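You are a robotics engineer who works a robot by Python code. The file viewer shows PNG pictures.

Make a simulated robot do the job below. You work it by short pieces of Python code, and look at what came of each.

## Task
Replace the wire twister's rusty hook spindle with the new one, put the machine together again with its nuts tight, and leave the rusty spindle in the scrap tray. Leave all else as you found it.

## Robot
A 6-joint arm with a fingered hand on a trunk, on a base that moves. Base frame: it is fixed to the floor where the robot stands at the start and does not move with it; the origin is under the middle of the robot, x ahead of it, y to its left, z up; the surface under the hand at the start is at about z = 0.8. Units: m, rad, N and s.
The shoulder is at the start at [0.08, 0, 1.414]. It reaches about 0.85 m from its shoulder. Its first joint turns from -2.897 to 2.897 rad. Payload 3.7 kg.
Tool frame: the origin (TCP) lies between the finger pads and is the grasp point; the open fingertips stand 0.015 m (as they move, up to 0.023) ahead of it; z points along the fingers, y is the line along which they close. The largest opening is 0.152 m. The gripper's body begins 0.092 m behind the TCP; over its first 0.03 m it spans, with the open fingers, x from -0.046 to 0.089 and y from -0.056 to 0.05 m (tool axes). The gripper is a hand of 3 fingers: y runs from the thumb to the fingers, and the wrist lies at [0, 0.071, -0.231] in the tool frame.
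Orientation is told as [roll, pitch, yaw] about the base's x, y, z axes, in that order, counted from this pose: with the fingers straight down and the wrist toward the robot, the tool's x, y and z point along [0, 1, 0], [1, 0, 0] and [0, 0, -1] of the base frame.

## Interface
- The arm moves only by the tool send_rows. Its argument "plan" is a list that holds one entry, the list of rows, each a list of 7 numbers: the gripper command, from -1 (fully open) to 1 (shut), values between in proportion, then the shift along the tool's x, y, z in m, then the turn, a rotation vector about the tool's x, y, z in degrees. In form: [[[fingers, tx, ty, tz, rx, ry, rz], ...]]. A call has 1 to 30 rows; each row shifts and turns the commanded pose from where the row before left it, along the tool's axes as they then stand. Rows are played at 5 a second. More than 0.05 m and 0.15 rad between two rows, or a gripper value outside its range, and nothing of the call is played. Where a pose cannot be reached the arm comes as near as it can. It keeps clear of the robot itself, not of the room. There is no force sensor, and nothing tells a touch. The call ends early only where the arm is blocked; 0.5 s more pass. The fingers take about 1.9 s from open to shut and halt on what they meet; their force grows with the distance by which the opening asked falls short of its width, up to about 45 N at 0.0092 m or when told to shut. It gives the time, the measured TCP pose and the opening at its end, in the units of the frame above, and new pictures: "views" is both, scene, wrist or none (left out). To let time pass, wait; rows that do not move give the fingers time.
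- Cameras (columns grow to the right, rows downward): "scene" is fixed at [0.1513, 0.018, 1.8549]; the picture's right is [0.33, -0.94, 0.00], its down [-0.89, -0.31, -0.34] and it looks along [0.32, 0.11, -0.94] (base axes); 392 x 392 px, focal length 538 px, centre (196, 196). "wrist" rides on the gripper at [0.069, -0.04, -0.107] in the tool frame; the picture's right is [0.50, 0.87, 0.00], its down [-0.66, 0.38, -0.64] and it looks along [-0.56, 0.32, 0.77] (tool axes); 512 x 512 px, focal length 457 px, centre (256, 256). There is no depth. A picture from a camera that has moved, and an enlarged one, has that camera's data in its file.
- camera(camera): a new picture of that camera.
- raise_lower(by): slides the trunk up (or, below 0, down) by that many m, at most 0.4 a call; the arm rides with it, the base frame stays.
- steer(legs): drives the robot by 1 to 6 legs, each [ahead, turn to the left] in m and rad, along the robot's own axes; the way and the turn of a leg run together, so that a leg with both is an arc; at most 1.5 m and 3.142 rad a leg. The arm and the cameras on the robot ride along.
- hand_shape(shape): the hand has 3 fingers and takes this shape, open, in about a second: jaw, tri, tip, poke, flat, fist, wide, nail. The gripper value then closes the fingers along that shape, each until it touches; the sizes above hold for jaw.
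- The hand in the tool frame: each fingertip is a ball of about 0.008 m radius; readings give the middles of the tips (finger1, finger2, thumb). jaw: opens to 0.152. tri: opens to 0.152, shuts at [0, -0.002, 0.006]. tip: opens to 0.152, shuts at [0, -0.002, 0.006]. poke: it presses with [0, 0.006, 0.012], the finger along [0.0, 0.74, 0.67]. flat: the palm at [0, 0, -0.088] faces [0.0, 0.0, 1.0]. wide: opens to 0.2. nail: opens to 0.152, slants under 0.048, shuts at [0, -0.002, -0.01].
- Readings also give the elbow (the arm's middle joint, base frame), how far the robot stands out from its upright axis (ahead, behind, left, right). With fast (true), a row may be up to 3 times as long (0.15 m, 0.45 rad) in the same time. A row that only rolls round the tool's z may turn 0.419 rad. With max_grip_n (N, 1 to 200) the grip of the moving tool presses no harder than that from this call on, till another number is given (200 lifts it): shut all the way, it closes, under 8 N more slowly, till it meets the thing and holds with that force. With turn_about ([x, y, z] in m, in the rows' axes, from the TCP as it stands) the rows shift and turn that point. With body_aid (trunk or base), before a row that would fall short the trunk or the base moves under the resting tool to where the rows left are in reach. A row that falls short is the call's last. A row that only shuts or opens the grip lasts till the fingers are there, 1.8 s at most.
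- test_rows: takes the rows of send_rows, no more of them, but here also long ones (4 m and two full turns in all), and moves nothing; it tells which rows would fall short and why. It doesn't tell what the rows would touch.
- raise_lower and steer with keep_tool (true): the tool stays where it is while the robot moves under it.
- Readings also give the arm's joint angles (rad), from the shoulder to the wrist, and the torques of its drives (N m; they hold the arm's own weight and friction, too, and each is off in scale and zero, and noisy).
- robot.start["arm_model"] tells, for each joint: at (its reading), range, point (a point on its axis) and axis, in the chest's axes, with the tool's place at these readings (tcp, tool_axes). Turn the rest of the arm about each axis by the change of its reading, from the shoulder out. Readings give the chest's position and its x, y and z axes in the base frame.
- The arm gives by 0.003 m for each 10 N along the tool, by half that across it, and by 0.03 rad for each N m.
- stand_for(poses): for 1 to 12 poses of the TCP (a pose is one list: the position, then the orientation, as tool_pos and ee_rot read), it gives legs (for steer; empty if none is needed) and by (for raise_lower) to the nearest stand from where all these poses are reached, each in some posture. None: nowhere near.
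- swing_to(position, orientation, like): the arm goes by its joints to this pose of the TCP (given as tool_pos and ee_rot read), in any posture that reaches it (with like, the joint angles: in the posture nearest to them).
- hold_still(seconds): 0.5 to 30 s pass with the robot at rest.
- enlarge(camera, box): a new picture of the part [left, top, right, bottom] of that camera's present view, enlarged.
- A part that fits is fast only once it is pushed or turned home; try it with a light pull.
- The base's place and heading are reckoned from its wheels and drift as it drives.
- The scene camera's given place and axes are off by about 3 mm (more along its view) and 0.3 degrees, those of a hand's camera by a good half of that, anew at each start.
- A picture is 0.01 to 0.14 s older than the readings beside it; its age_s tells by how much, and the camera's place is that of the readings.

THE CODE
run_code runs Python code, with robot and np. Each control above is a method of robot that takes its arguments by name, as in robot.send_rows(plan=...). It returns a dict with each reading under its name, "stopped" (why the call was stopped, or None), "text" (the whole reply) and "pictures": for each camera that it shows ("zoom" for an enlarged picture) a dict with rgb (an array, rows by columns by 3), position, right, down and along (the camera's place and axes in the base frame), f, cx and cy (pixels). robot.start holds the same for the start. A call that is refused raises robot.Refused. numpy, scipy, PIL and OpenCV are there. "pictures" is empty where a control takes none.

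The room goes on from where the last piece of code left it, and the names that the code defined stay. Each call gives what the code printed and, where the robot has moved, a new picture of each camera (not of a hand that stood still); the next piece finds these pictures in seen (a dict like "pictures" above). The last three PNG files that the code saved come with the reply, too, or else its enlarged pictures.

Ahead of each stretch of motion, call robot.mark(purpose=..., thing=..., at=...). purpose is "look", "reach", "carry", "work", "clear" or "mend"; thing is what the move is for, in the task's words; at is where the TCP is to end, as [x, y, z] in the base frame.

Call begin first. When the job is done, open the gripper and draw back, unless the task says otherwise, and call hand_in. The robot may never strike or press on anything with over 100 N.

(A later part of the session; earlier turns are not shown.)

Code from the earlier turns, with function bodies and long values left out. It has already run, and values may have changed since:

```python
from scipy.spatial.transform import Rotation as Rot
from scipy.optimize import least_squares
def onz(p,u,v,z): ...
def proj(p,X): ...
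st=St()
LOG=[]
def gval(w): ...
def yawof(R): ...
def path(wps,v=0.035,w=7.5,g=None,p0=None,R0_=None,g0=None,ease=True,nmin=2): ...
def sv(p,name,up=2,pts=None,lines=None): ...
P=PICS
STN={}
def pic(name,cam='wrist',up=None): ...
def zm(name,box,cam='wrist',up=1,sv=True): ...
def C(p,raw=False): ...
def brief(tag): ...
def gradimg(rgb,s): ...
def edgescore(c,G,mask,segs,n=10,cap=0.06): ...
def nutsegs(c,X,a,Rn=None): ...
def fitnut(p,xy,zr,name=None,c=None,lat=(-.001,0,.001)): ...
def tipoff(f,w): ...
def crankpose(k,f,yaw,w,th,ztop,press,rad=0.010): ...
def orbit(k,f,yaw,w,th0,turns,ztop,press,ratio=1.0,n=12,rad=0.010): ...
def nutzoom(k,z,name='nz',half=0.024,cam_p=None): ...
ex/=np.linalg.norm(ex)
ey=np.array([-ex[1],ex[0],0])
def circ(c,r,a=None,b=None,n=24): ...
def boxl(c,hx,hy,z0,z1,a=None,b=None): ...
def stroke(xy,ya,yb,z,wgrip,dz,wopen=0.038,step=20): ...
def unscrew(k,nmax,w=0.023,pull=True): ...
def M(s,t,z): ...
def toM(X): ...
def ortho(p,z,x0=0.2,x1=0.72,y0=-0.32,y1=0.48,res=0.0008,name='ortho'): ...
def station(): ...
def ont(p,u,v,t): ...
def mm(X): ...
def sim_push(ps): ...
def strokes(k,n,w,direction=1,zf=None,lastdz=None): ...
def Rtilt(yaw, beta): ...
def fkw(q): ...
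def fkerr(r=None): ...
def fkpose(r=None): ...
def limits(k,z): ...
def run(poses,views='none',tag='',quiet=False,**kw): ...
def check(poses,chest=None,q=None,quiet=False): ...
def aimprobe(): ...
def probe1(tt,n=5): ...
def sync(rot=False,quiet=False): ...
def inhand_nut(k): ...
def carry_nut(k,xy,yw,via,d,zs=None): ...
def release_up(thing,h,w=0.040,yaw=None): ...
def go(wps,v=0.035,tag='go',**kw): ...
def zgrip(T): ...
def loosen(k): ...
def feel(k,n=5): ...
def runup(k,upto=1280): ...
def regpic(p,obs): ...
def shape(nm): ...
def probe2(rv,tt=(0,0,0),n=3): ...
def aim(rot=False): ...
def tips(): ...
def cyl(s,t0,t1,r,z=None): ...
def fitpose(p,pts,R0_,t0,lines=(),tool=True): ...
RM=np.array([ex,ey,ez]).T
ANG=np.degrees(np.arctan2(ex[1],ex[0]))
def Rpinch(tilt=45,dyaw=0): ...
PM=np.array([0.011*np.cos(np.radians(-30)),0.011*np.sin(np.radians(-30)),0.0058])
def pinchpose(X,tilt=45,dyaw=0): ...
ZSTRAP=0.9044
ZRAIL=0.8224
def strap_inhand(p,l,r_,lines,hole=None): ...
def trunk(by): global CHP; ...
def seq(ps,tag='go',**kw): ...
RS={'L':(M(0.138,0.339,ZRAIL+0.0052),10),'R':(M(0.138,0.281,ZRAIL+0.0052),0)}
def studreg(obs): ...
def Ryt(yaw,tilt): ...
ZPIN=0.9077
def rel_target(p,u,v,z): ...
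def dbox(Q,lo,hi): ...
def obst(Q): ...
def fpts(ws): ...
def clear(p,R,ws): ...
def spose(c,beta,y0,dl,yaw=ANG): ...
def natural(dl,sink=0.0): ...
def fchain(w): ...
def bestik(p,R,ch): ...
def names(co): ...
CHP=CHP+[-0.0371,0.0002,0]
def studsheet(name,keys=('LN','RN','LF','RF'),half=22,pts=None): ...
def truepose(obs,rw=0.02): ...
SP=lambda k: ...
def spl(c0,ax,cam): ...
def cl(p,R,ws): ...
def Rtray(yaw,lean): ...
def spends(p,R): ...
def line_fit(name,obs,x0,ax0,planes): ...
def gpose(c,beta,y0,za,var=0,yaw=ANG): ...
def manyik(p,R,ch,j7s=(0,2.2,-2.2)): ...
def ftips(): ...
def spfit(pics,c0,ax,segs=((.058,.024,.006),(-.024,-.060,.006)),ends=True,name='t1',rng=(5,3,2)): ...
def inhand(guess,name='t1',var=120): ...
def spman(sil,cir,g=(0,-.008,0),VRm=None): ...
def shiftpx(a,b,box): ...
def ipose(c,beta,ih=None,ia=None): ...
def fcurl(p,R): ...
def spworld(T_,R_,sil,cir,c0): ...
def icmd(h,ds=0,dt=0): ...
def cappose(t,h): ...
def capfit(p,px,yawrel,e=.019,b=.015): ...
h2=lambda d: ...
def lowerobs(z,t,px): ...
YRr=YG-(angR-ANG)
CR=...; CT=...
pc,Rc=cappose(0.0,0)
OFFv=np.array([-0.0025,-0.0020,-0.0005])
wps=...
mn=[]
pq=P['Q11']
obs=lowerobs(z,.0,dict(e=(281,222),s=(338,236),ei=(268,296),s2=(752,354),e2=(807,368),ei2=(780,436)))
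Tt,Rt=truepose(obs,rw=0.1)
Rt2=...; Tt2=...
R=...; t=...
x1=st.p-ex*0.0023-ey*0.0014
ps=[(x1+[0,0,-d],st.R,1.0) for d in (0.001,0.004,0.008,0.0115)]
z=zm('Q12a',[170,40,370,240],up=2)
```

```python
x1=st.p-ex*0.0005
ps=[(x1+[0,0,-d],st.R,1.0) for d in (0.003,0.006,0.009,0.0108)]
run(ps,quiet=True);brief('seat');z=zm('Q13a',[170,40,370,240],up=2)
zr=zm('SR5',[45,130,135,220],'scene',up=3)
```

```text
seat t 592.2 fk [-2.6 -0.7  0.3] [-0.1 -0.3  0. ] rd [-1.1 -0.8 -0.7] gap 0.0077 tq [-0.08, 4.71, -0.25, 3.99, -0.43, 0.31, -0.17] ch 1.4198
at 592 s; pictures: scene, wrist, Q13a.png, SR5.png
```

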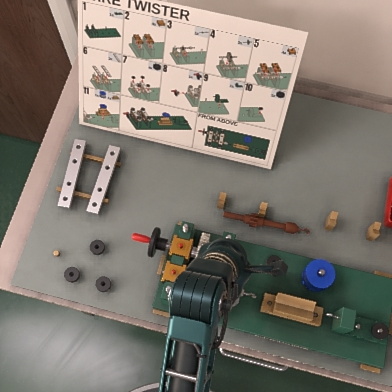

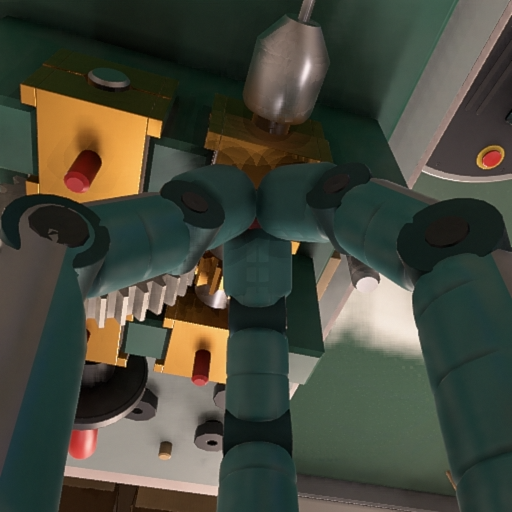

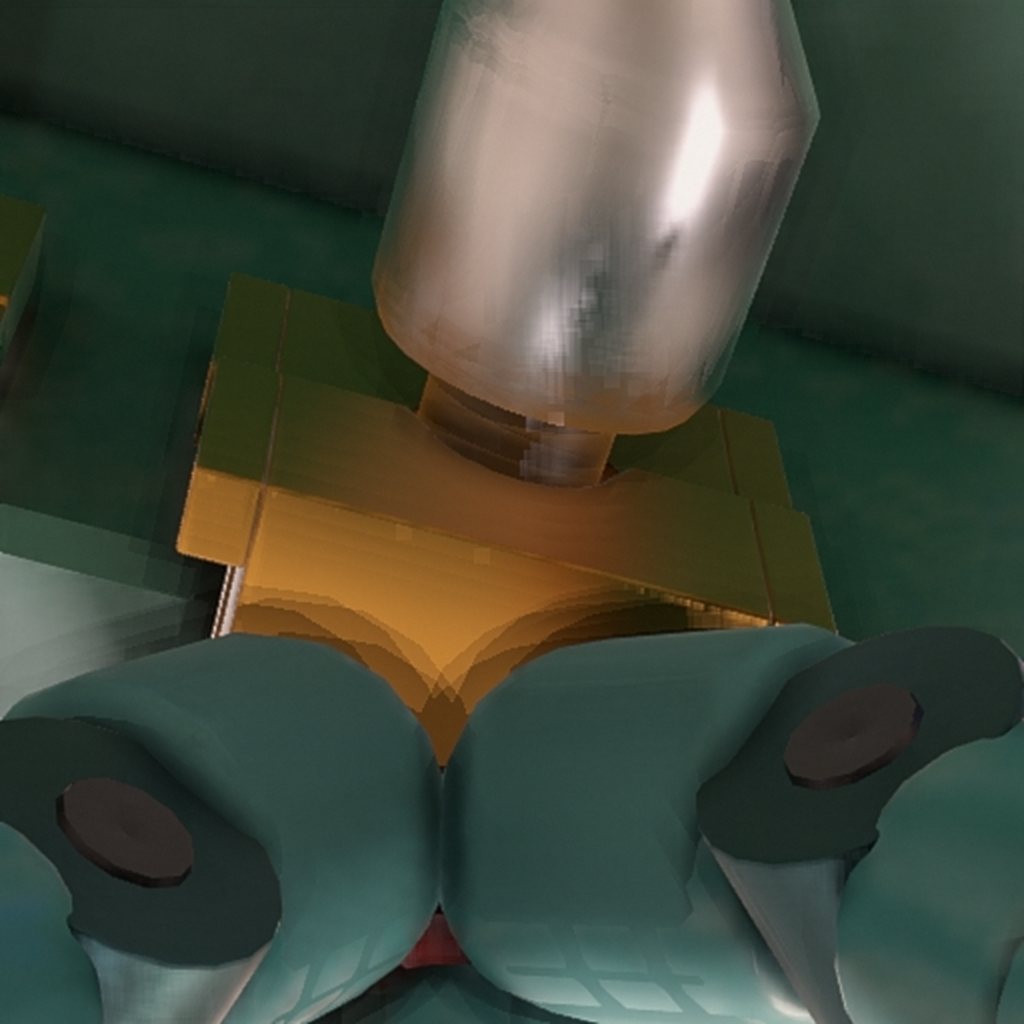

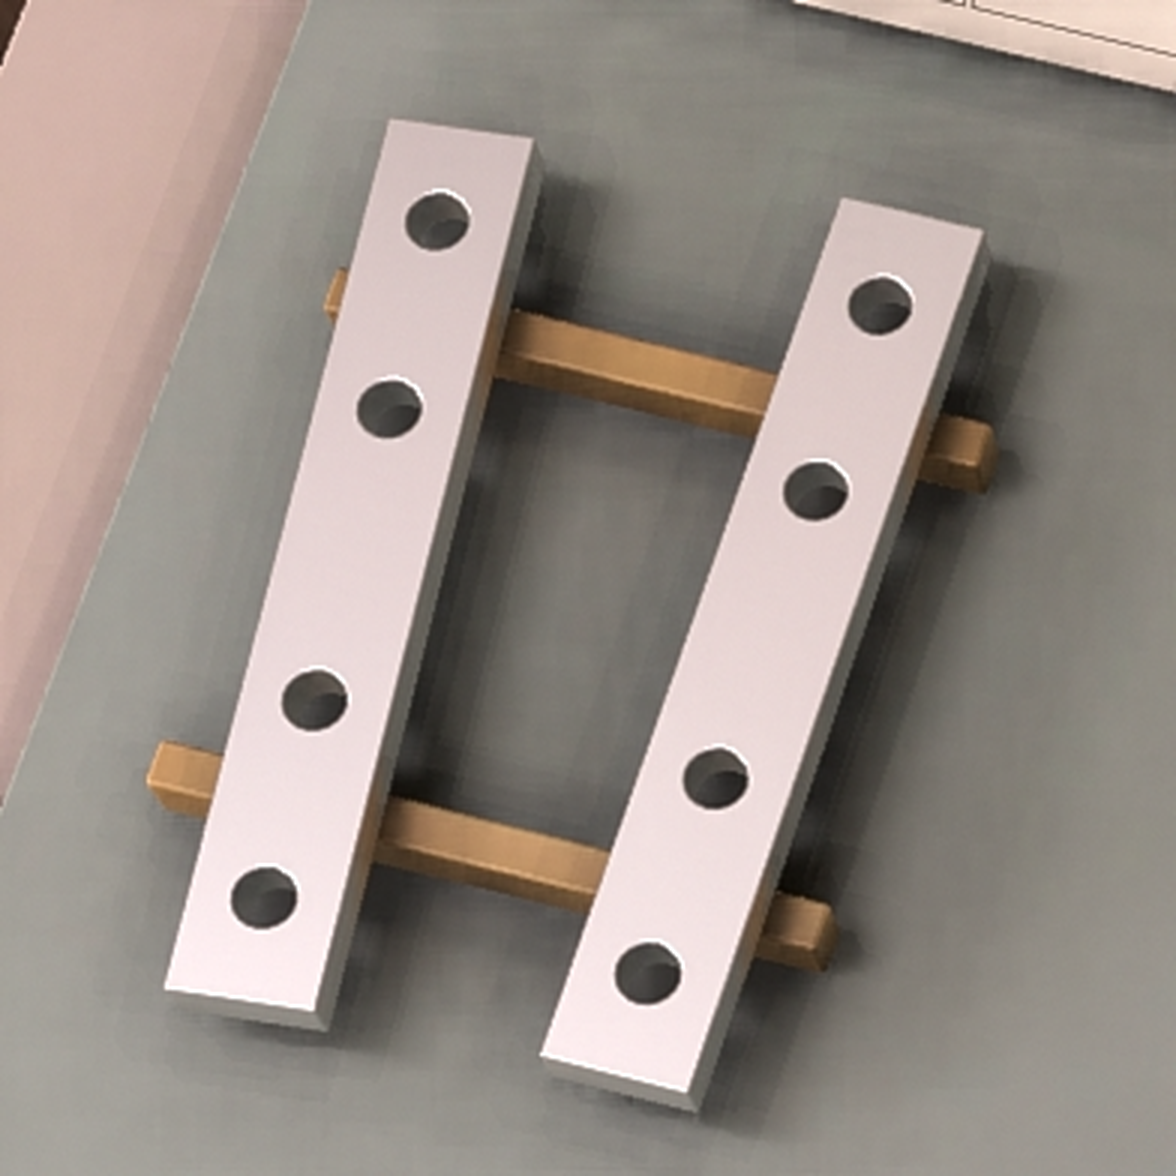

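```python
c=C(zr);ZRT=ZRAIL+0.010;SPOS={}
for k,px in dict(R=((880,304),(816,490),(715,777),(648,972)),L=((438,220),(389,407),(315,699),(264,897))).items():
    q=np.array([onz(c,u/3,v/3,ZRT) for u,v in px]);d=q[0]-q[3];SPOS[k]=(q.mean(0),np.degrees(np.arctan2(d[1],d[0]))-ANG)
    print(k,q.mean(0).round(4),'dyaw',round(SPOS[k][1],1),'holes',np.linalg.norm(d).round(4),np.linalg.norm(q[1]-q[2]).round(4),RS[k])
print(PM,ZRAIL)
for l in LOG:
    if 402<l[1]['time']<452: 
        X=l[2]+l[3]@PM;print(l[1]['time'],l[0],'pinch',mm(X),round((1-l[4])*76,1),l[1]['finger_gap'],l[1]['chest position'][2])
sync(True);x0=st.p.copy()
psa=[(x0+[0,0,.0005],st.R,1.0),(x0+[0,0,.003],st.R,gval(0.023))]
psa+=path([(x0+[0,0,.032],None)],p0=psa[-1][0],g0=psa[-1][2],v=0.014,ease=False)
DT=-0.13;Xs=np.array([*SPOS['R'][0][:2],ZRAIL+0.0052]);dy=SPOS['R'][1]
ph,Rh=pinchpose(Xs+[0.002,0.001,0.028-DT],45,dy)
psb=path([((0.365,0.105,0.975),Ryt(140,15),gval(0.03)),((0.43,0.23,0.99),Ryt(95,36),gval(0.038)),(ph,Rh)],p0=psa[-1][0],g0=psa[-1][2],v=0.035)
w_,m_,qq=check(psa+psb);print([min(clear(p,R,(.03,)*3).values()) for p,R,g in psb])
check([pinchpose(Xs+[0.002,0.001,0],45,dy)+(0,)],chest=CHP+[0,0,DT],q=qq)
```

```text
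R [0.4798 0.3279 0.8324] dyaw -0.1 holes 0.1166 0.0502 (array([0.4804, 0.3263, 0.8276]), 0)
L [0.4706 0.3944 0.8324] dyaw 5.7 holes 0.1167 0.0503 (array([0.4732, 0.3889, 0.8276]), 10)
[ 0.0095 -0.0055  0.0058] 0.8224
403.2  pinch [ 24.9  62.2 922.7] 52.0 0.0441 1.477
404.7  pinch [ 24.9  62.2 904.7] 52.0 0.052 1.477
406.4  pinch [ 25.   62.3 904.6] 31.0 0.0329 1.4778
408.5  pinch [-68.1  69.9 928.4] 46.0 0.0465 1.4778
409.7  pinch [-68.3  71.8 900.2] 40.0 0.0397 1.4778
411.0  pinch [-68.4  71.8 900.2] 19.0 0.0299 1.478
412.3  pinch [-71.3  70.7 910.2] 19.0 0.0293 1.4776
414.3  pinch [-71.3  70.7 899.7] 48.0 0.0486 1.478
417.0 go pinch [  0.8  80.4 925.8] 36.0 0.0374 1.478
418.3  pinch [  2.7  81.3 900.8] 36.0 0.0368 1.478
419.3  pinch [  2.6  81.3 900.9] 14.0 0.0267 1.4769
420.3  pinch [  1.7  81.2 912.9] 14.0 0.0263 1.478
423.6 go pinch [ 138.   339.  1001.6] 14.0 0.026 1.478
425.9 trunk pinch [138.  339.  843.6] 14.0 0.026 1.318
426.8 set pinch [138.  339.  826.8] 14.0 0.0278 1.3181
428.3  pinch [138.  339.  826.8] 38.0 0.0376 1.318
429.1  pinch [138.  339.  840.9] 38.0 0.0393 1.318
431.9 trunk pinch [138.  339.  999.9] 38.0 0.0395 1.4782
434.7 go pinch [  2.    0.8 924.4] 37.0 0.0356 1.4782
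436.0  pinch [  2.    2.2 900.4] 37.0 0.0349 1.4782
437.2  pinch [  1.9   2.3 900.3] 14.0 0.0262 1.4781
438.3  pinch [  0.9   2.3 913.3] 14.0 0.0245 1.478
439.7 lift pinch [  1.2   2.2 945.3] 14.0 0.0255 1.478
443.0 go pinch [140.  276.  966.6] 14.0 0.0243 1.4789
445.0 trunk pinch [140.  276.  841.6] 14.0 0.0243 1.3548
446.1 set pinch [140.  276.  827.2] 14.0 0.0245 1.3548
447.6  pinch [140.  276.  827.2] 38.0 0.0399 1.3547
448.7  pinch [140.  275.9 841.2] 38.0 0.0402 1.3547
450.8 trunk pinch [140.  275.9 964.7] 38.0 0.0402 1.4773
   sync [ 0.2  0.1 -0.2] [ 0.01 -0.02 -0.02]
  check: n 22 worst 0.0 margin 0.123 max dq 0.19 end q [-0.82  0.72  0.    0.97 -0.7  -1.81 -0.2 ]
[np.float64(13.1), np.float64(20.3), np.float64(33.3), np.float64(40.2), np.float64(45.1), np.float64(48.6), np.float64(48.4), np.float64(48.7), np.float64(52.7), np.float64(61.2), np.float64(73.7), np.float64(87.6), np.float64(101.6), np.float64(118.1), np.float64(134.9), np.float64(154.4), np.float64(161.7)]
  check: n 1 worst 0.0 margin 0.282 max dq 0.12 end q [-0.82  0.73  0.    0.85 -0.68 -1.73 -0.12]
at 592 s; pictures: scene, wrist
```

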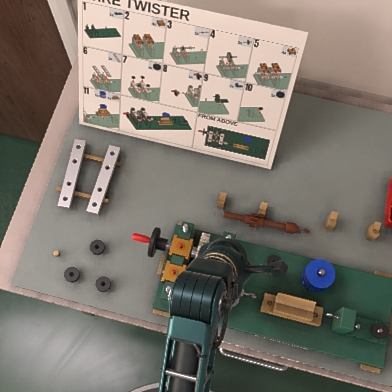

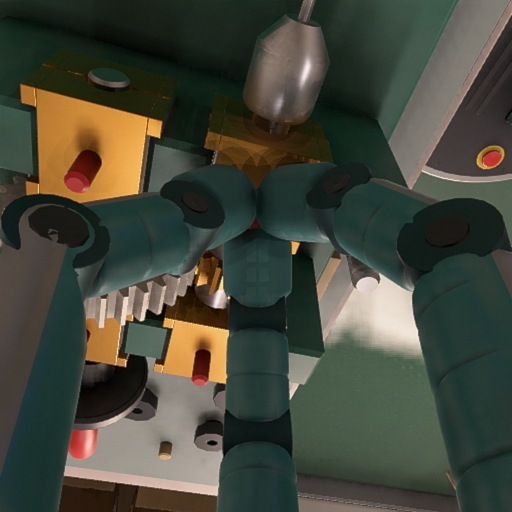

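```python
robot.mark(purpose='clear',thing='right upper bearing half of the spindle',at=list(psa[-1][0]))
seq(psa,'up')
robot.mark(purpose='reach',thing='right strap',at=list(pinchpose(Xs,45,dy)[0]))
seq(psb,'go');trunk(DT);sync(True);tips()
p=pic('S1');c=C(p,raw=True)
def strapl(cen,dyaw):
    Rz=Rot.from_rotvec([0,0,np.radians(dyaw)]).as_matrix();a=Rz@ex;b=Rz@ey
    return boxl(cen,.075,.012,cen[2]-.010,cen[2],a,b)+[circ(cen+a*s,.0055,a,b) for s in(-.058,-.025,.025,.058)]
sv(c,'t1',2,lines=strapl(*SPOS['R']));z=zm('SM18',[150,215,270,335],'scene',up=2)
```

```text
check: n 5 worst 0.0 margin 0.175 max dq 0.04 end q [-0.18 -0.01  0.    2.08 -0.23 -1.39 -2.83]
up t 593.7 fk [-2.9 -1.5 -0.5] [-0.1 -0.2 -0.1] rd [-1.3 -2.7 -1.6] gap 0.0222 tq [-0.21, 6.47, -0.54, 4.77, -0.06, 0.55, -0.24] ch 1.4198
  check: n 17 worst 0.0 margin 0.123 max dq 0.19 end q [-0.82  0.72  0.    0.97 -0.7  -1.81 -0.2 ]
go t 597.6 fk [-4.4 -1.9 -0.6] [-0.1  0.1 -0.1] rd [-2.1 -1.7 -2.4] gap 0.0375 tq [0.28, 14.52, -0.58, 5.16, -0.57, 0.16, -0.03] ch 1.4198
trunk t 599.6 fk [-3.8 -1.4  0.6] [-0.   0.2  0.2] rd [-1.7 -3.2 -1.5] gap 0.0375 tq [0.03, 14.84, -0.65, 4.23, -0.54, 0.25, 0.05] ch 1.2869
   sync [-1.2 -1.  -0.4] [ 0.01  0.04 -0.04]
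   tips rho [26.3 26.5 27.2] ang [ 29. 151. -90.] z [6.1 6.  6. ]
at 600 s; pictures: scene, wrist, t1.png, SM18.png
```

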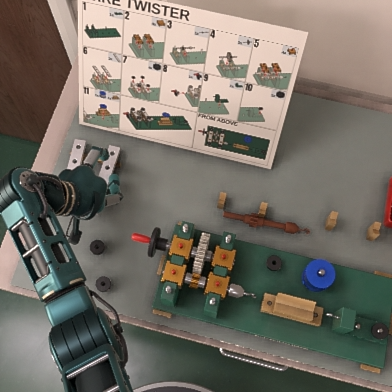

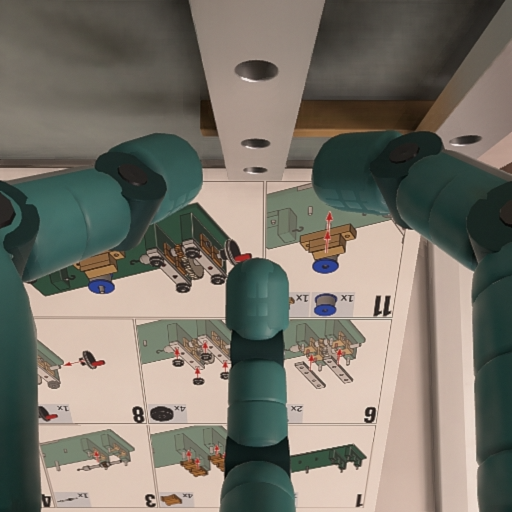

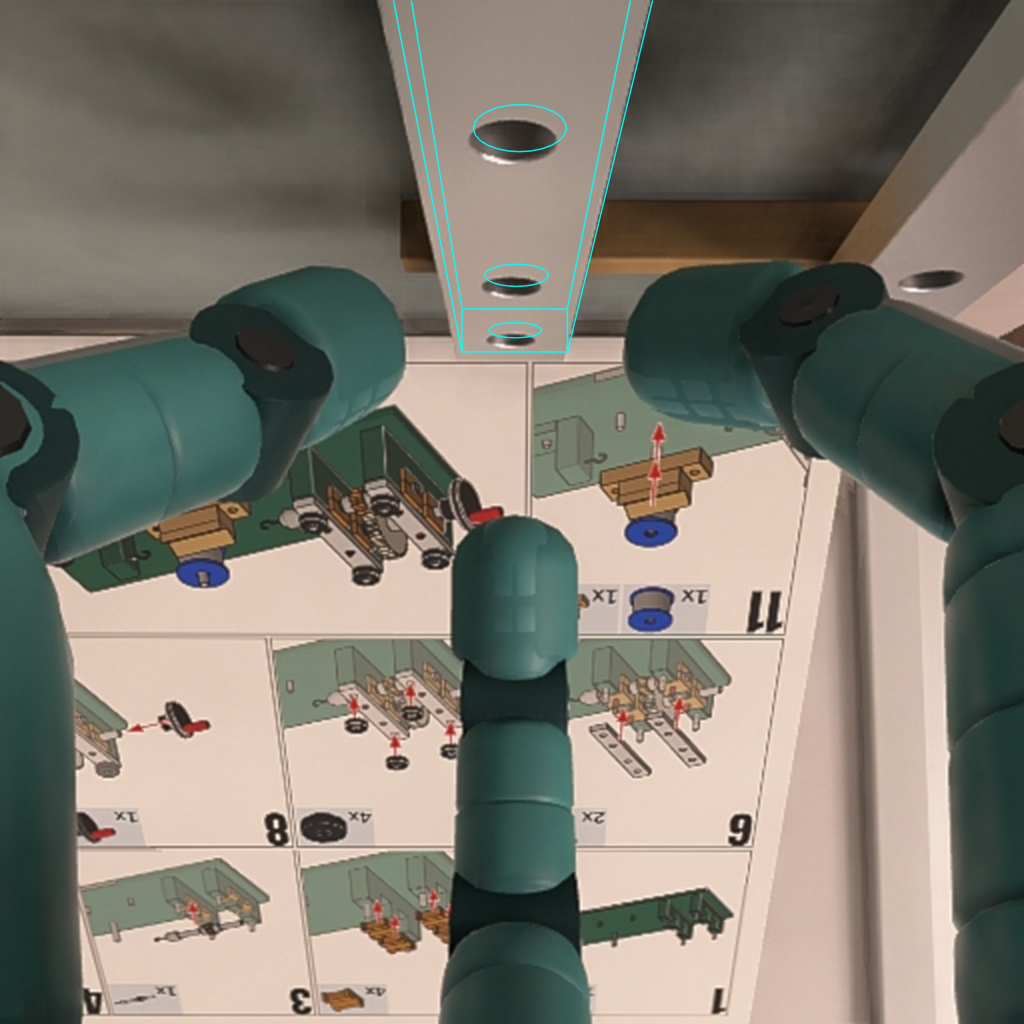

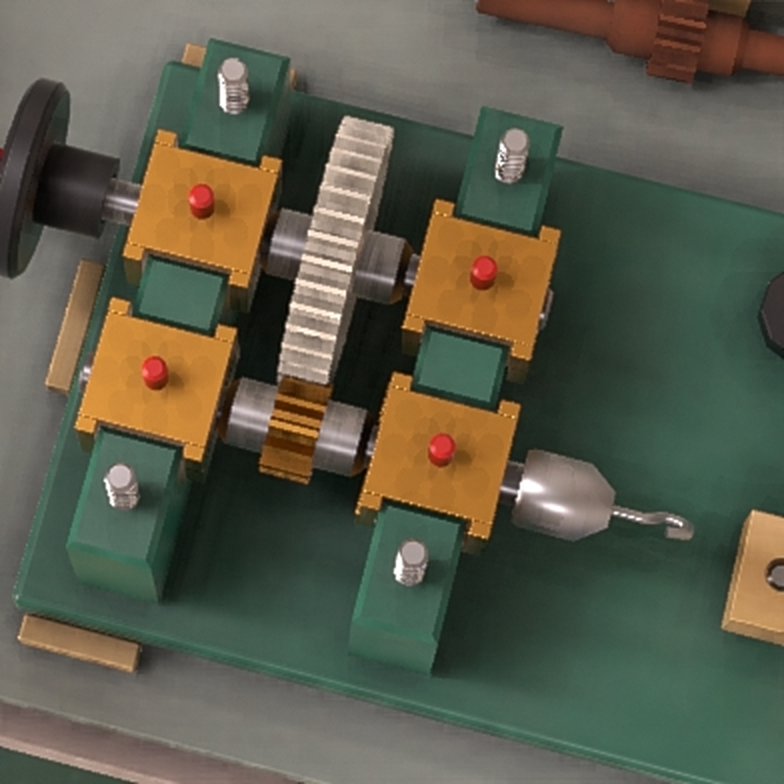

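```python
def strapfit(p,pts,edges,guess,dyaw=0,level=True):
    """pts: (s,t,u,v) on the strap's top; edges: (t,u,v); 2x pixels; pose in the world by the raw station"""
    c=C(p,raw=True)
    def Rm(x): return Rot.from_rotvec([0,0,x[3]]).as_matrix()@RM@Rot.from_rotvec([x[4],x[5],0]).as_matrix()
    def f(x):
        R=Rm(x);res=[]
        for s_,t_,u,v in pts: res+=list(proj(c,x[:3]+R@[s_,t_,0])-[u/2,v/2])
        for t_,u,v in edges:
            a,b=proj(c,np.array([x[:3]+R@[-.05,t_,0],x[:3]+R@[.05,t_,0]]));d=(b-a)/np.linalg.norm(b-a);res.append(d[0]*(v/2-a[1])-d[1]*(u/2-a[0]))
        return np.r_[res,x[4:]*(300 if level else 3)]
    s=least_squares(f,np.r_[guess,np.radians(dyaw),0,0],x_scale=[.001]*3+[.01]*3)
    print('res',np.abs(s.fun[:-2]).max().round(2),'centre',mm(s.x[:3]),'dyaw,roll,pitch',np.degrees(s.x[3:]).round(2));return s.x[:3],Rm(s.x)
cen,Rs=strapfit(P['S1'],[(-.025,0,513,141),(.025,0,513,286),(.058,0,512,340),(.075,-.012,457,358),(.075,.012,567,359)],[(-.012,379,0),(.012,650,0)],SPOS['R'][0])
tp,tR=STN[P['S1']['stn']];print('scene',mm(SPOS['R'][0]),'pinch now (station)',mm(tp+tR@PM),'aim',mm(st.p+st.R@PM))
for k in('J1','J2','J4'): 
    if k in P: sv(P[k],'t_'+k,1)
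```

```text
res 0.85 centre [137.7 276.9 834.8] dyaw,roll,pitch [-0.    0.01  0.06]
scene [139.5 277.6 832.4] pinch now (station) [137.9 277.3 855.8] aim [140.3 277.6 855.2]
at 600 s; pictures: t_J1.png, t_J2.png, t_J4.png
```

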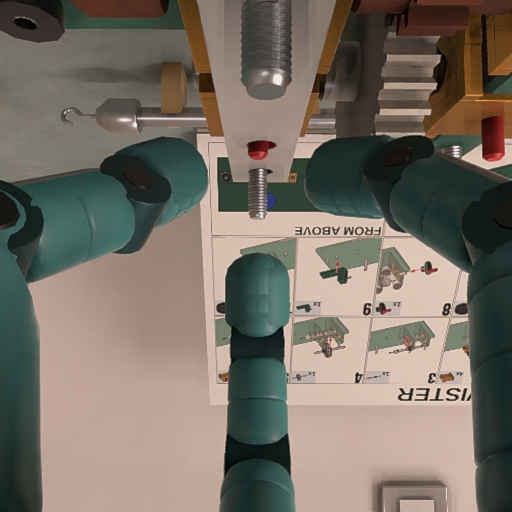

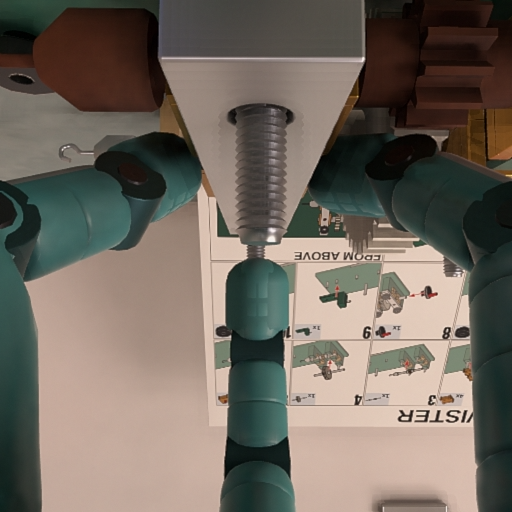

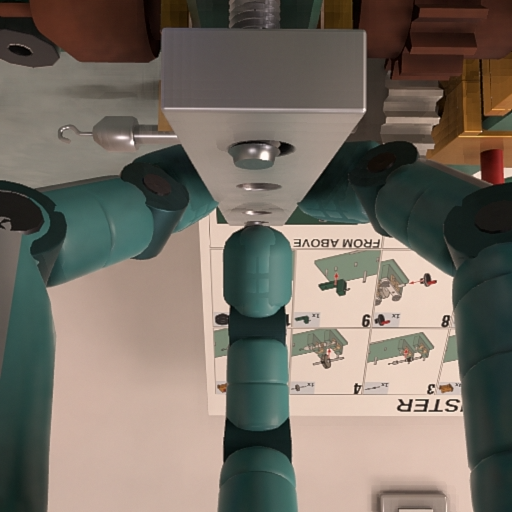

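```python
x1=st.p-ex*0.0005-ey*0.0006+[0,0,-0.0250]
go([(x1+[0,0,.009],st.R),(x1,st.R)],v=0.011);sync()
p=pic('S2');sv(p,'t1',2);sv(P['J2'],'t2',2)
```

```text
check: n 4 worst 0.0 margin 0.2 max dq 0.04 end q [-0.82  0.72  0.    0.89 -0.68 -1.74 -0.14]
go t 600.9 fk [-3.6 -1.4  0.1] [-0.1  0.3  0.2] rd [-0.4 -1.3 -2.4] gap 0.0375 tq [-0.44, 14.21, -0.38, 5.01, -0.47, 0.09, -0.08] ch 1.2869
   sync [ 0.  -0.2 -0. ]
at 601 s; pictures: scene, wrist, t1.png, t2.png
```

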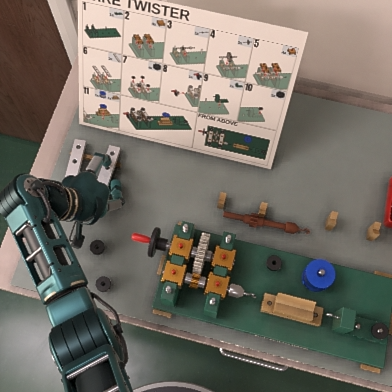

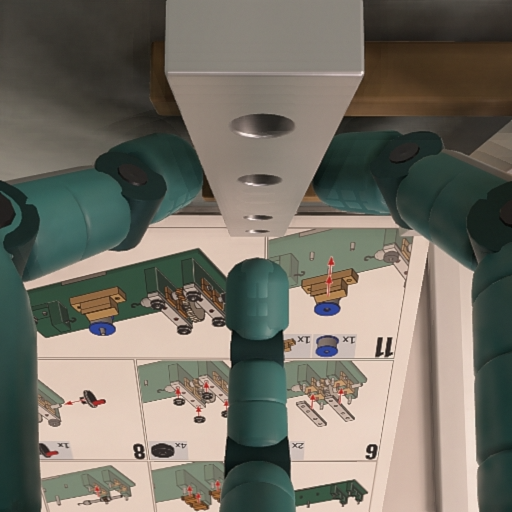

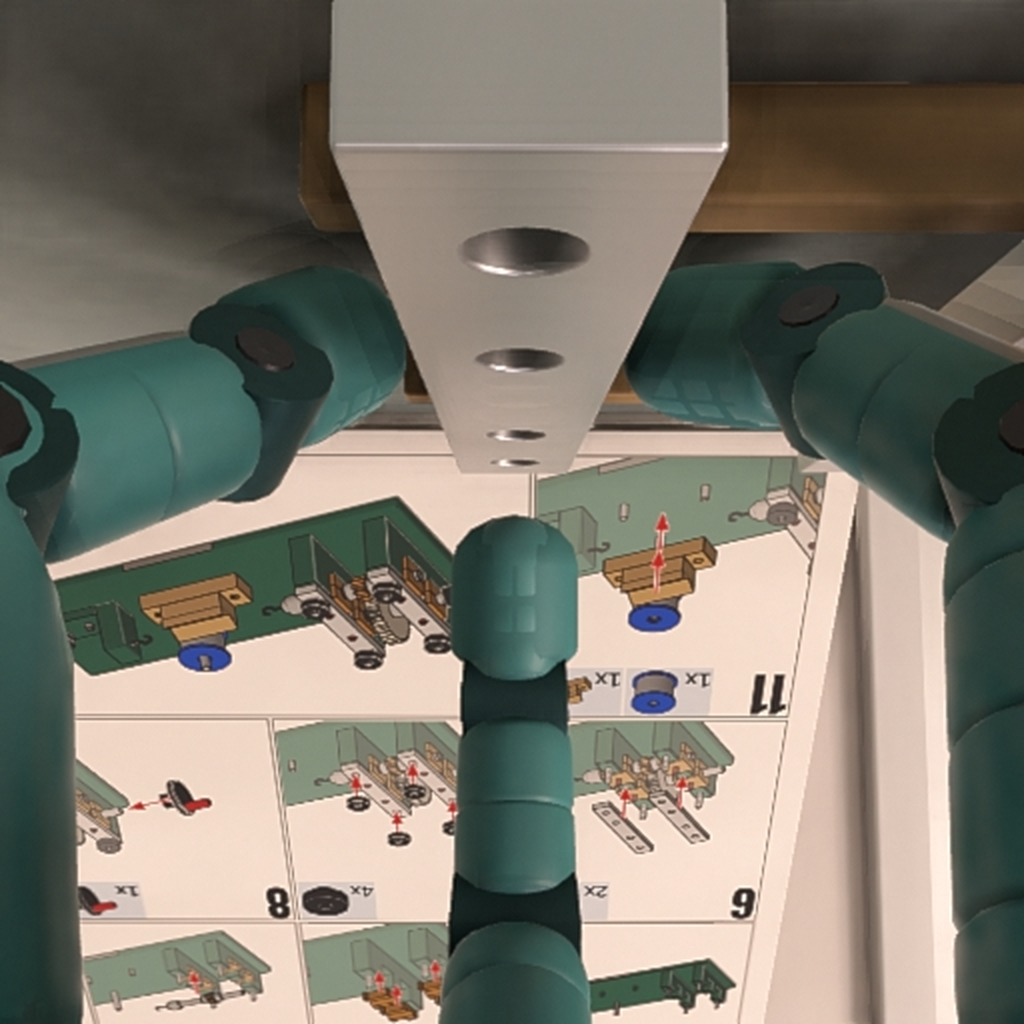

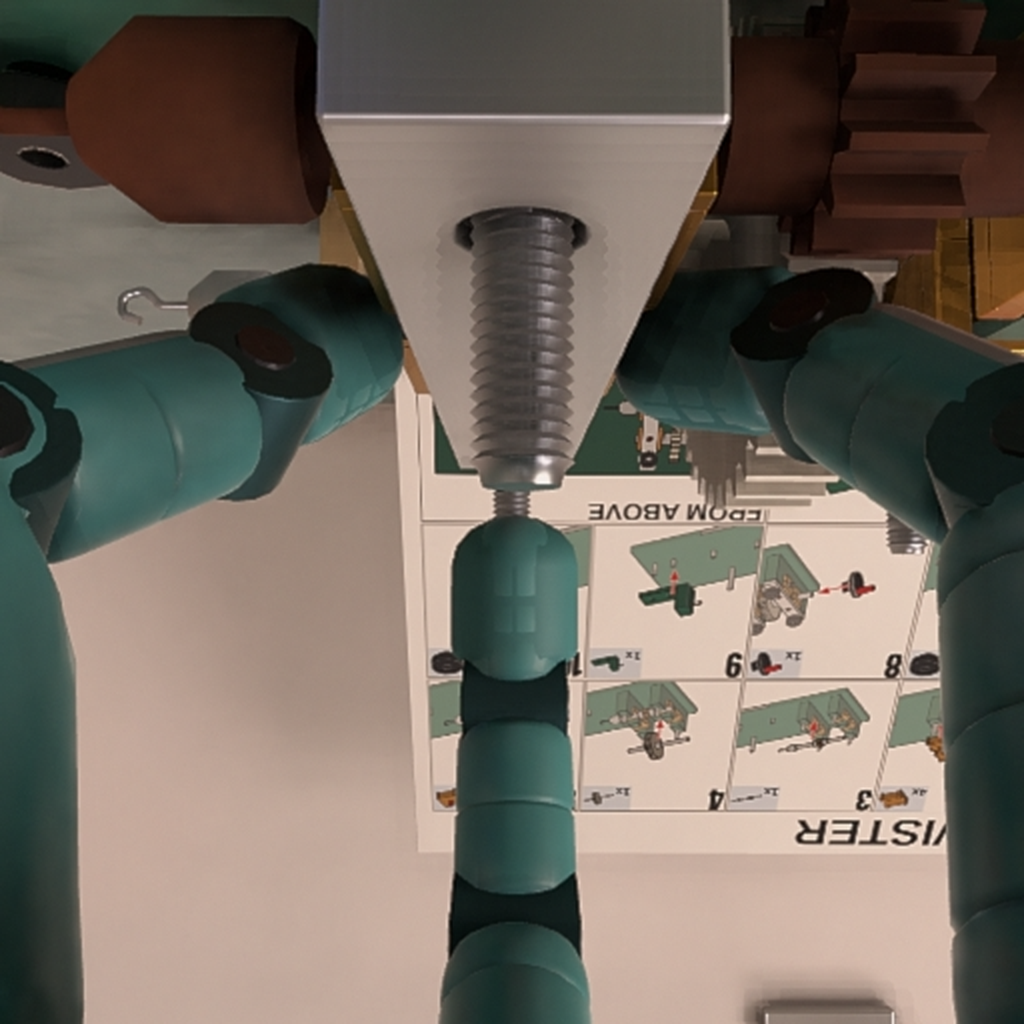

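```python
def rel(p,cen):
    tp,tR=STN[p['stn']];print('   strap top centre from pinch (s,t,z)',((cen-tp-tR@PM)@RM*1000).round(1))
cen,Rs=strapfit(P['S2'],[(-.075,-.012,332,146),(-.075,.012,727,148),(-.058,0,525,251),(-.025,0,520,360),(.025,0,516,435),(.075,-.012,460,473),(.075,.012,570,473)],[],SPOS['R'][0]);rel(P['S2'],cen)
c2,_=strapfit(P['J2'],[(-.075,-.012,319,117),(-.075,.012,729,119),(-.058,0,521,232)],[(-.012,470,462),(.012,590,420)],M(0,0,ZSTRAP));rel(P['J2'],c2)
tp,tR=STN[P['S2']['stn']];d=(cen-tp-tR@PM)@RM
x1=st.p+ex*np.clip(d[0],-.002,.002)*0.8+ey*d[1]*0.8
run([(x1,st.R,gval(0.030)),(x1,st.R,gval(0.014))],tag='grip',quiet=True,max_grip_n=16);brief('grip');ftips();sync()
robot.mark(purpose='carry',thing='right strap',at=list(pinchpose(M(0,0,.900))[0]))
run(path([(st.p+[0,0,0.012],None)],v=0.006,ease=False),quiet=True);brief('lift');sync();tips()
p=pic('S3');sv(p,'t1',2)
```

```text
res 0.86 centre [137.7 276.3 834.6] dyaw,roll,pitch [-0.14  0.01  0.04]
   strap top centre from pinch (s,t,z) [1.2 0.3 4.4]
res 2.03 centre [ -0.8   2.2 903.8] dyaw,roll,pitch [0.75 0.04 0.28]
   strap top centre from pinch (s,t,z) [-0.7  0.8  3.1]
grip t 602.7 fk [-3.4 -1.   1.1] [-0.2  0.1  0.1] rd [-1.2 -1.2 -0.2] gap 0.0238 tq [-0.25, 14.36, -0.29, 3.82, -0.58, -0.04, -0.14] ch 1.2869
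   rho [20.1  2.7 20.5] z [ 5.4 -0.2  5.1] ang [ 29. 156. -90.]
   sync [ 0.   0.1 -0. ] 
lift t 603.8 fk [-2.2 -0.8  1.6] [-0.1  0.1  0.2] rd [-0.2 -1.6 -0.3] gap 0.0213 tq [-0.03, 14.91, -0.22, 5.01, -0.67, 0.15, 0.08] ch 1.2869
   sync [-0.   0.  -0.1] 
   tips rho [20.6  2.4 20.1] ang [ 29. 151. -90.] z [6.  0.  5.9]
at 604 s; pictures: scene, wrist, t1.png
```

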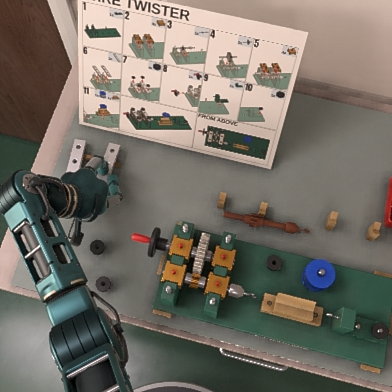

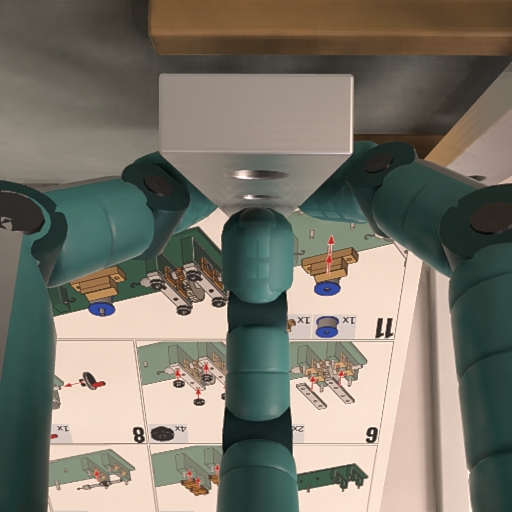

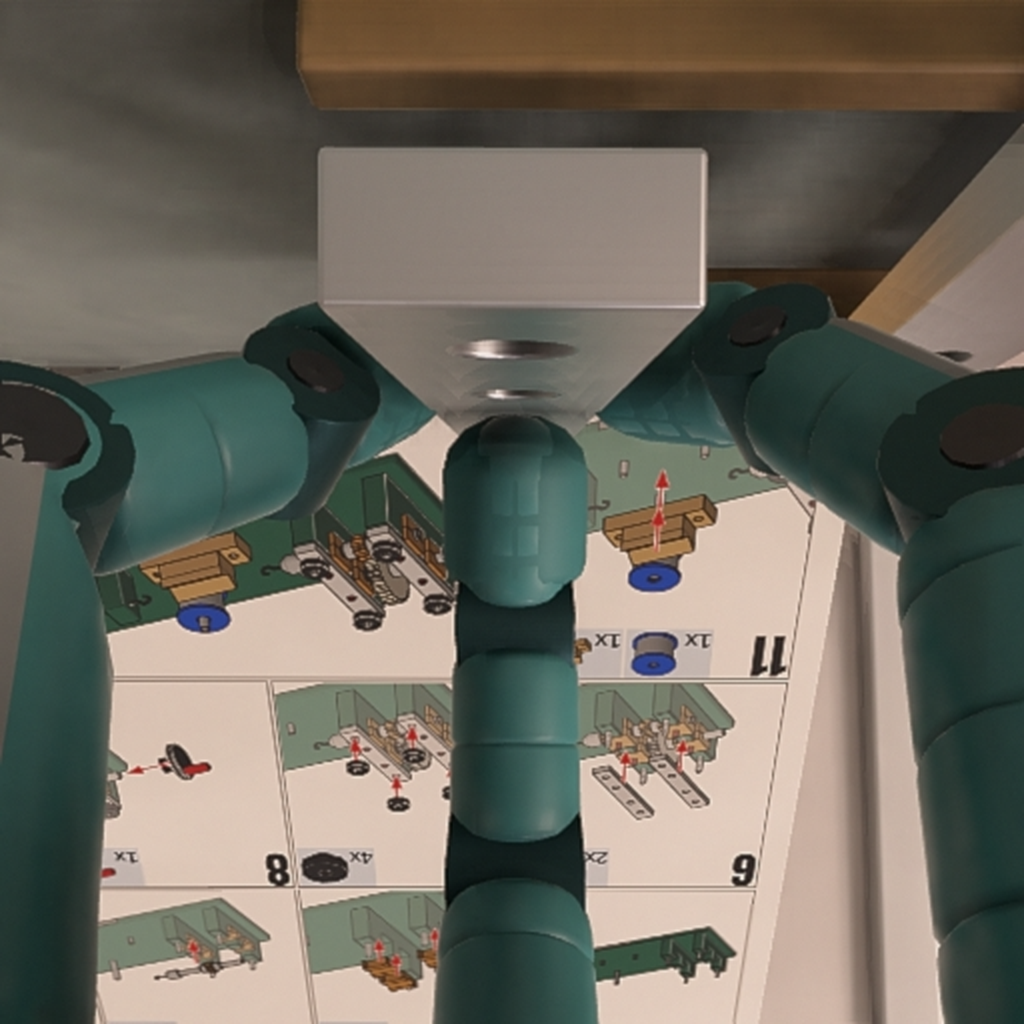

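```python
def strapin(p,pts,edges):
    """pts: (s,t,z,u,v) 2x pixels; returns pose of the strap (top centre) in the tool"""
    R,t,res=fitpose(p,[((s_,t_,z_),u/2,v/2) for s_,t_,z_,u,v in pts],Rpinch().T@RM,PM+Rpinch().T@[0,0,0.005],[((-.075,t_,0),(.075,t_,0),u/2,v/2) for t_,u,v in edges])
    Rw=Rpinch();print('res',np.abs(res).max().round(1),'top centre from pinch (s,t,z)',((Rw@(t-PM))@RM*1000).round(1),'rot',np.degrees(Rot.from_matrix(RM.T@Rw@R).as_rotvec()).round(1));return R,t
SR_,ST_=strapin(P['S3'],[(-.075,-.012,0,320,304),(-.075,.012,0,705,307),(-.075,-.012,-.01,320,149),(-.075,.012,-.01,706,151),(-.058,0,0,514,349),(-.025,0,0,514,394)],[(-.012,435,412),(.012,595,415)])
tp,tR=STN[P['S3']['stn']]
for s_ in(-.075,-.042,.042,.075): print(s_,mm(tp+tR@(ST_+SR_@[s_,0,-.01])))
```

```text
res 1.4 top centre from pinch (s,t,z) [ 3.4 -0.   5.1] rot [0.3 6.3 0.4]
-0.075 [ 66.5 276.1 846.8]
-0.042 [ 99.3 276.3 843.1]
0.042 [182.7 276.9 833.7]
0.075 [215.5 277.2 830. ]
at 604 s; pictures: none, as the robot has not moved
```

```python
def strappose(t,h,SRm=None,STm=None):
    SRm=SR_ if SRm is None else SRm;STm=ST_ if STm is None else STm
    R=RM@SRm.T;return M(0,t,ZSTRAP+h)-R@STm,R
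ps_,Rs_=strappose(0,0);print(mm(ps_),mm(ps_+Rs_@PM))
trunk(0.13);sync(True)
OFFs=np.array([-0.001,-0.0015,-0.0007]);HH=0.0291+0.006
wps=[(M(.085,.185,.982),Rs_),(ps_-OFFs+ey*.05+ex*.015+[0,0,.062],Rs_),(ps_-OFFs+[0,0,HH+.008],Rs_),(ps_-OFFs+[0,0,HH],Rs_,st.g,0.01)]
ps=path(wps,v=0.028);mn=[]
for p,R,g in ps:
    B=np.array([mm(p+R@(ST_+SR_@[a,b,-.01])) for a in np.linspace(-.075,.075,31) for b in (-.012,0,.012)]);mn.append(min(v.min() for v in obst(B).values()));print(mm(p),round(mn[-1],1),min(clear(p,R,(.024,0,.024)).values()))
assert min(mn)>4
seq(ps,'carry');sync(True);tips()
p=pic('S4');sv(p,'t1',2);z=zm('S4s',[190,210,260,280],'scene',up=2)
```

```text
[ -0.5   0.  911.2] [ -2.8  -0.  899. ]
trunk t 606.0 fk [-2.7 -1.4  1.2] [-0.1  0.2  0.1] rd [-0.5 -2.1 -0.2] gap 0.0214 tq [-0.17, 15.32, -0.19, 5.31, -0.81, 0.09, 0.02] ch 1.4186
   sync [ 0.1 -0.2  0.1] [-0.    0.01 -0.  ]
[137.1 266.4 983.9] 147.0 149.2
[122.4 244.8 983.6] 148.7 128.3
[108.2 223.  983.1] 134.7 108.3
[ 94.4 200.9 982.5] 113.4 89.8
[ 81.3 178.6 981.8] 92.4 71.6
[ 68.  155.9 981. ] 72.5 55.6
[ 54.8 133.  980.1] 54.5 43.8
[ 42.1 109.8 978.9] 41.2 36.7
[ 30.4  86.6 977.3] 37.2 40.7
[ 20.1  63.3 975.2] 35.1 35.3
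[ 11.1  37.8 971.3] 36.5 33.4
[  2.7   9.1 961.6] 21.5 25.9
[  0.6   1.5 951.7] 11.6 20.2
[  0.6   1.5 947. ] 6.9 16.5
  check: n 14 worst 0.0 margin 0.136 max dq 0.18 end q [-0.41 -0.2   0.    2.05 -0.72 -1.59 -0.55]
carry t 609.3 fk [-2.6 -1.1  1.4] [ 0.1  0.2 -0. ] rd [-1.1 -1.5 -0.4] gap 0.0212 tq [-0.11, 3.4, -0.5, 4.86, -0.59, 0.52, -0.01] ch 1.4186
   sync [-0.1  0.2 -0.1] [ 0.06 -0.01 -0.02]
   tips rho [19.8  2.4 20.1] ang [ 31. 153. -90.] z [5.9 0.9 4.8]
at 609 s; pictures: scene, wrist, t1.png, S4s.png
```

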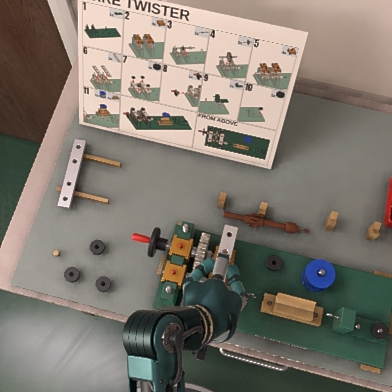

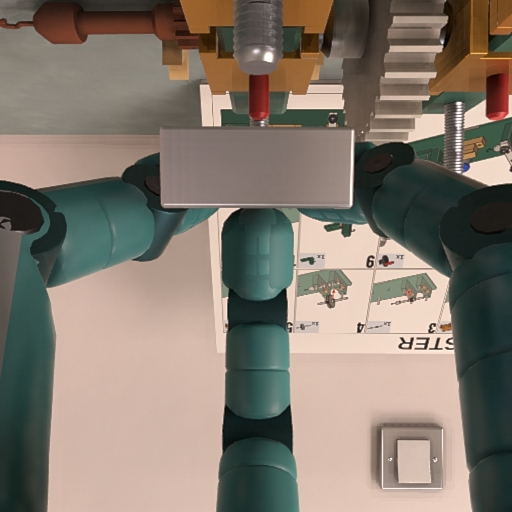

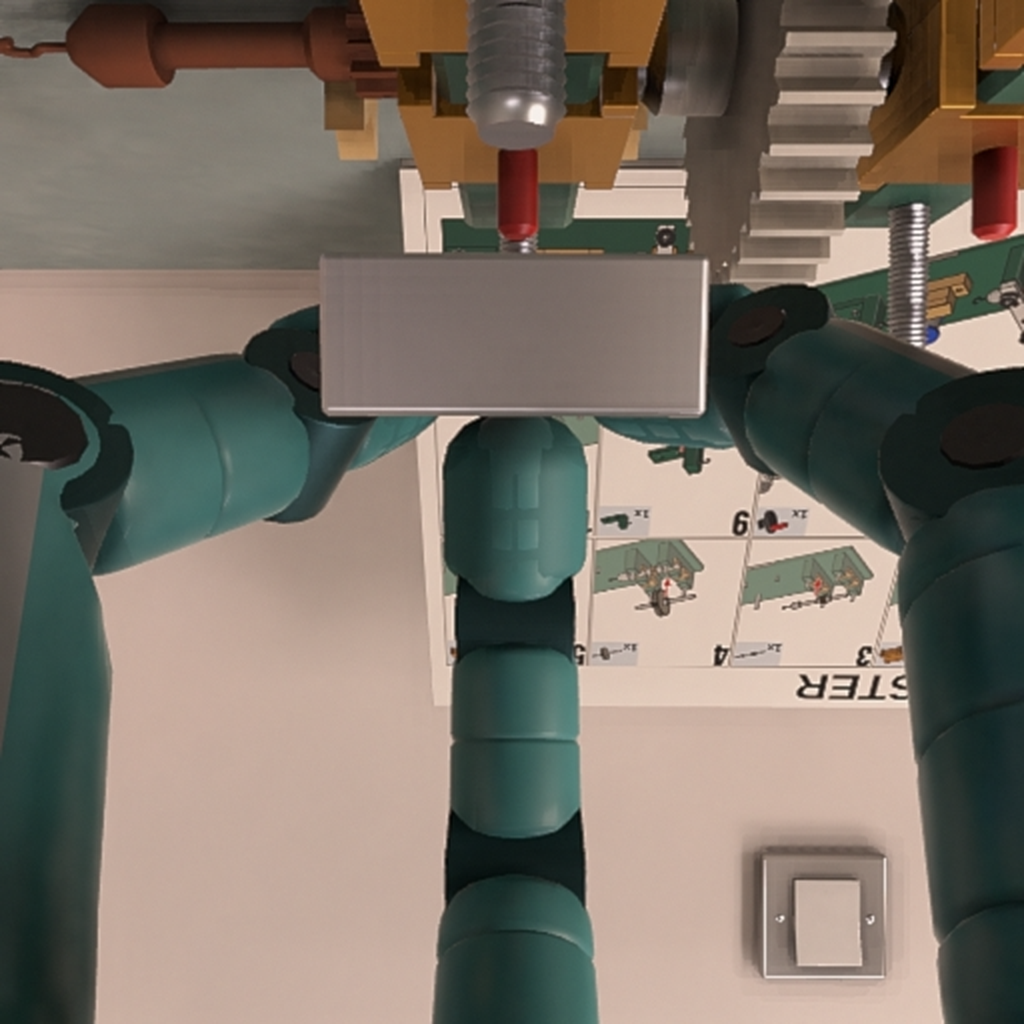

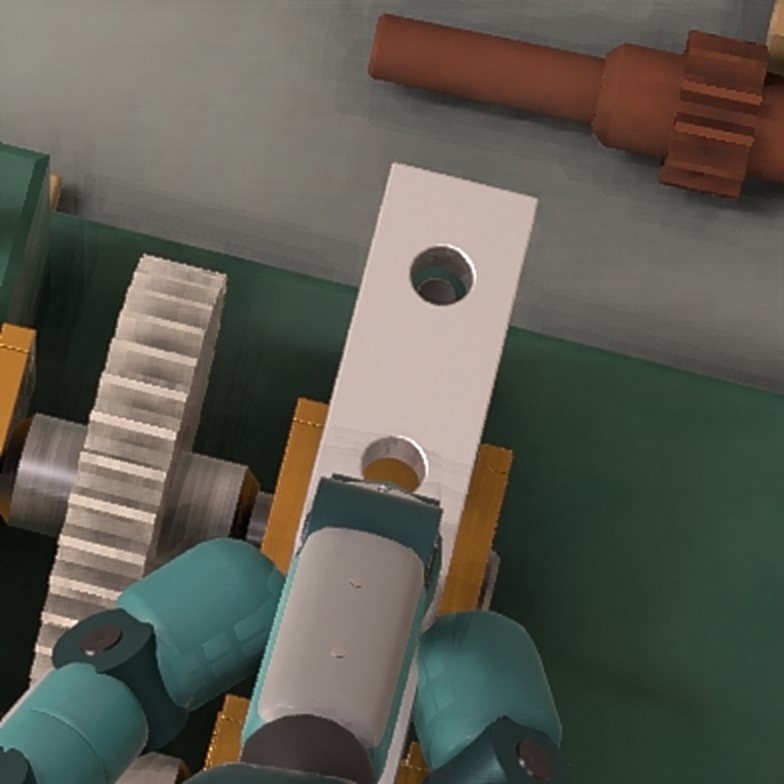

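```python
za=zm('S4a',[150,100,370,320],up=2)
Z=studsheet('S4b',pts=dict(RN=SP('RN'),pRF=M(.025,0,ZPIN),pLF=M(.025,.0807,ZPIN),LF=SP('LF')),half=30)
```

```text
at 609 s; pictures: S4a.png, S4b.png
```

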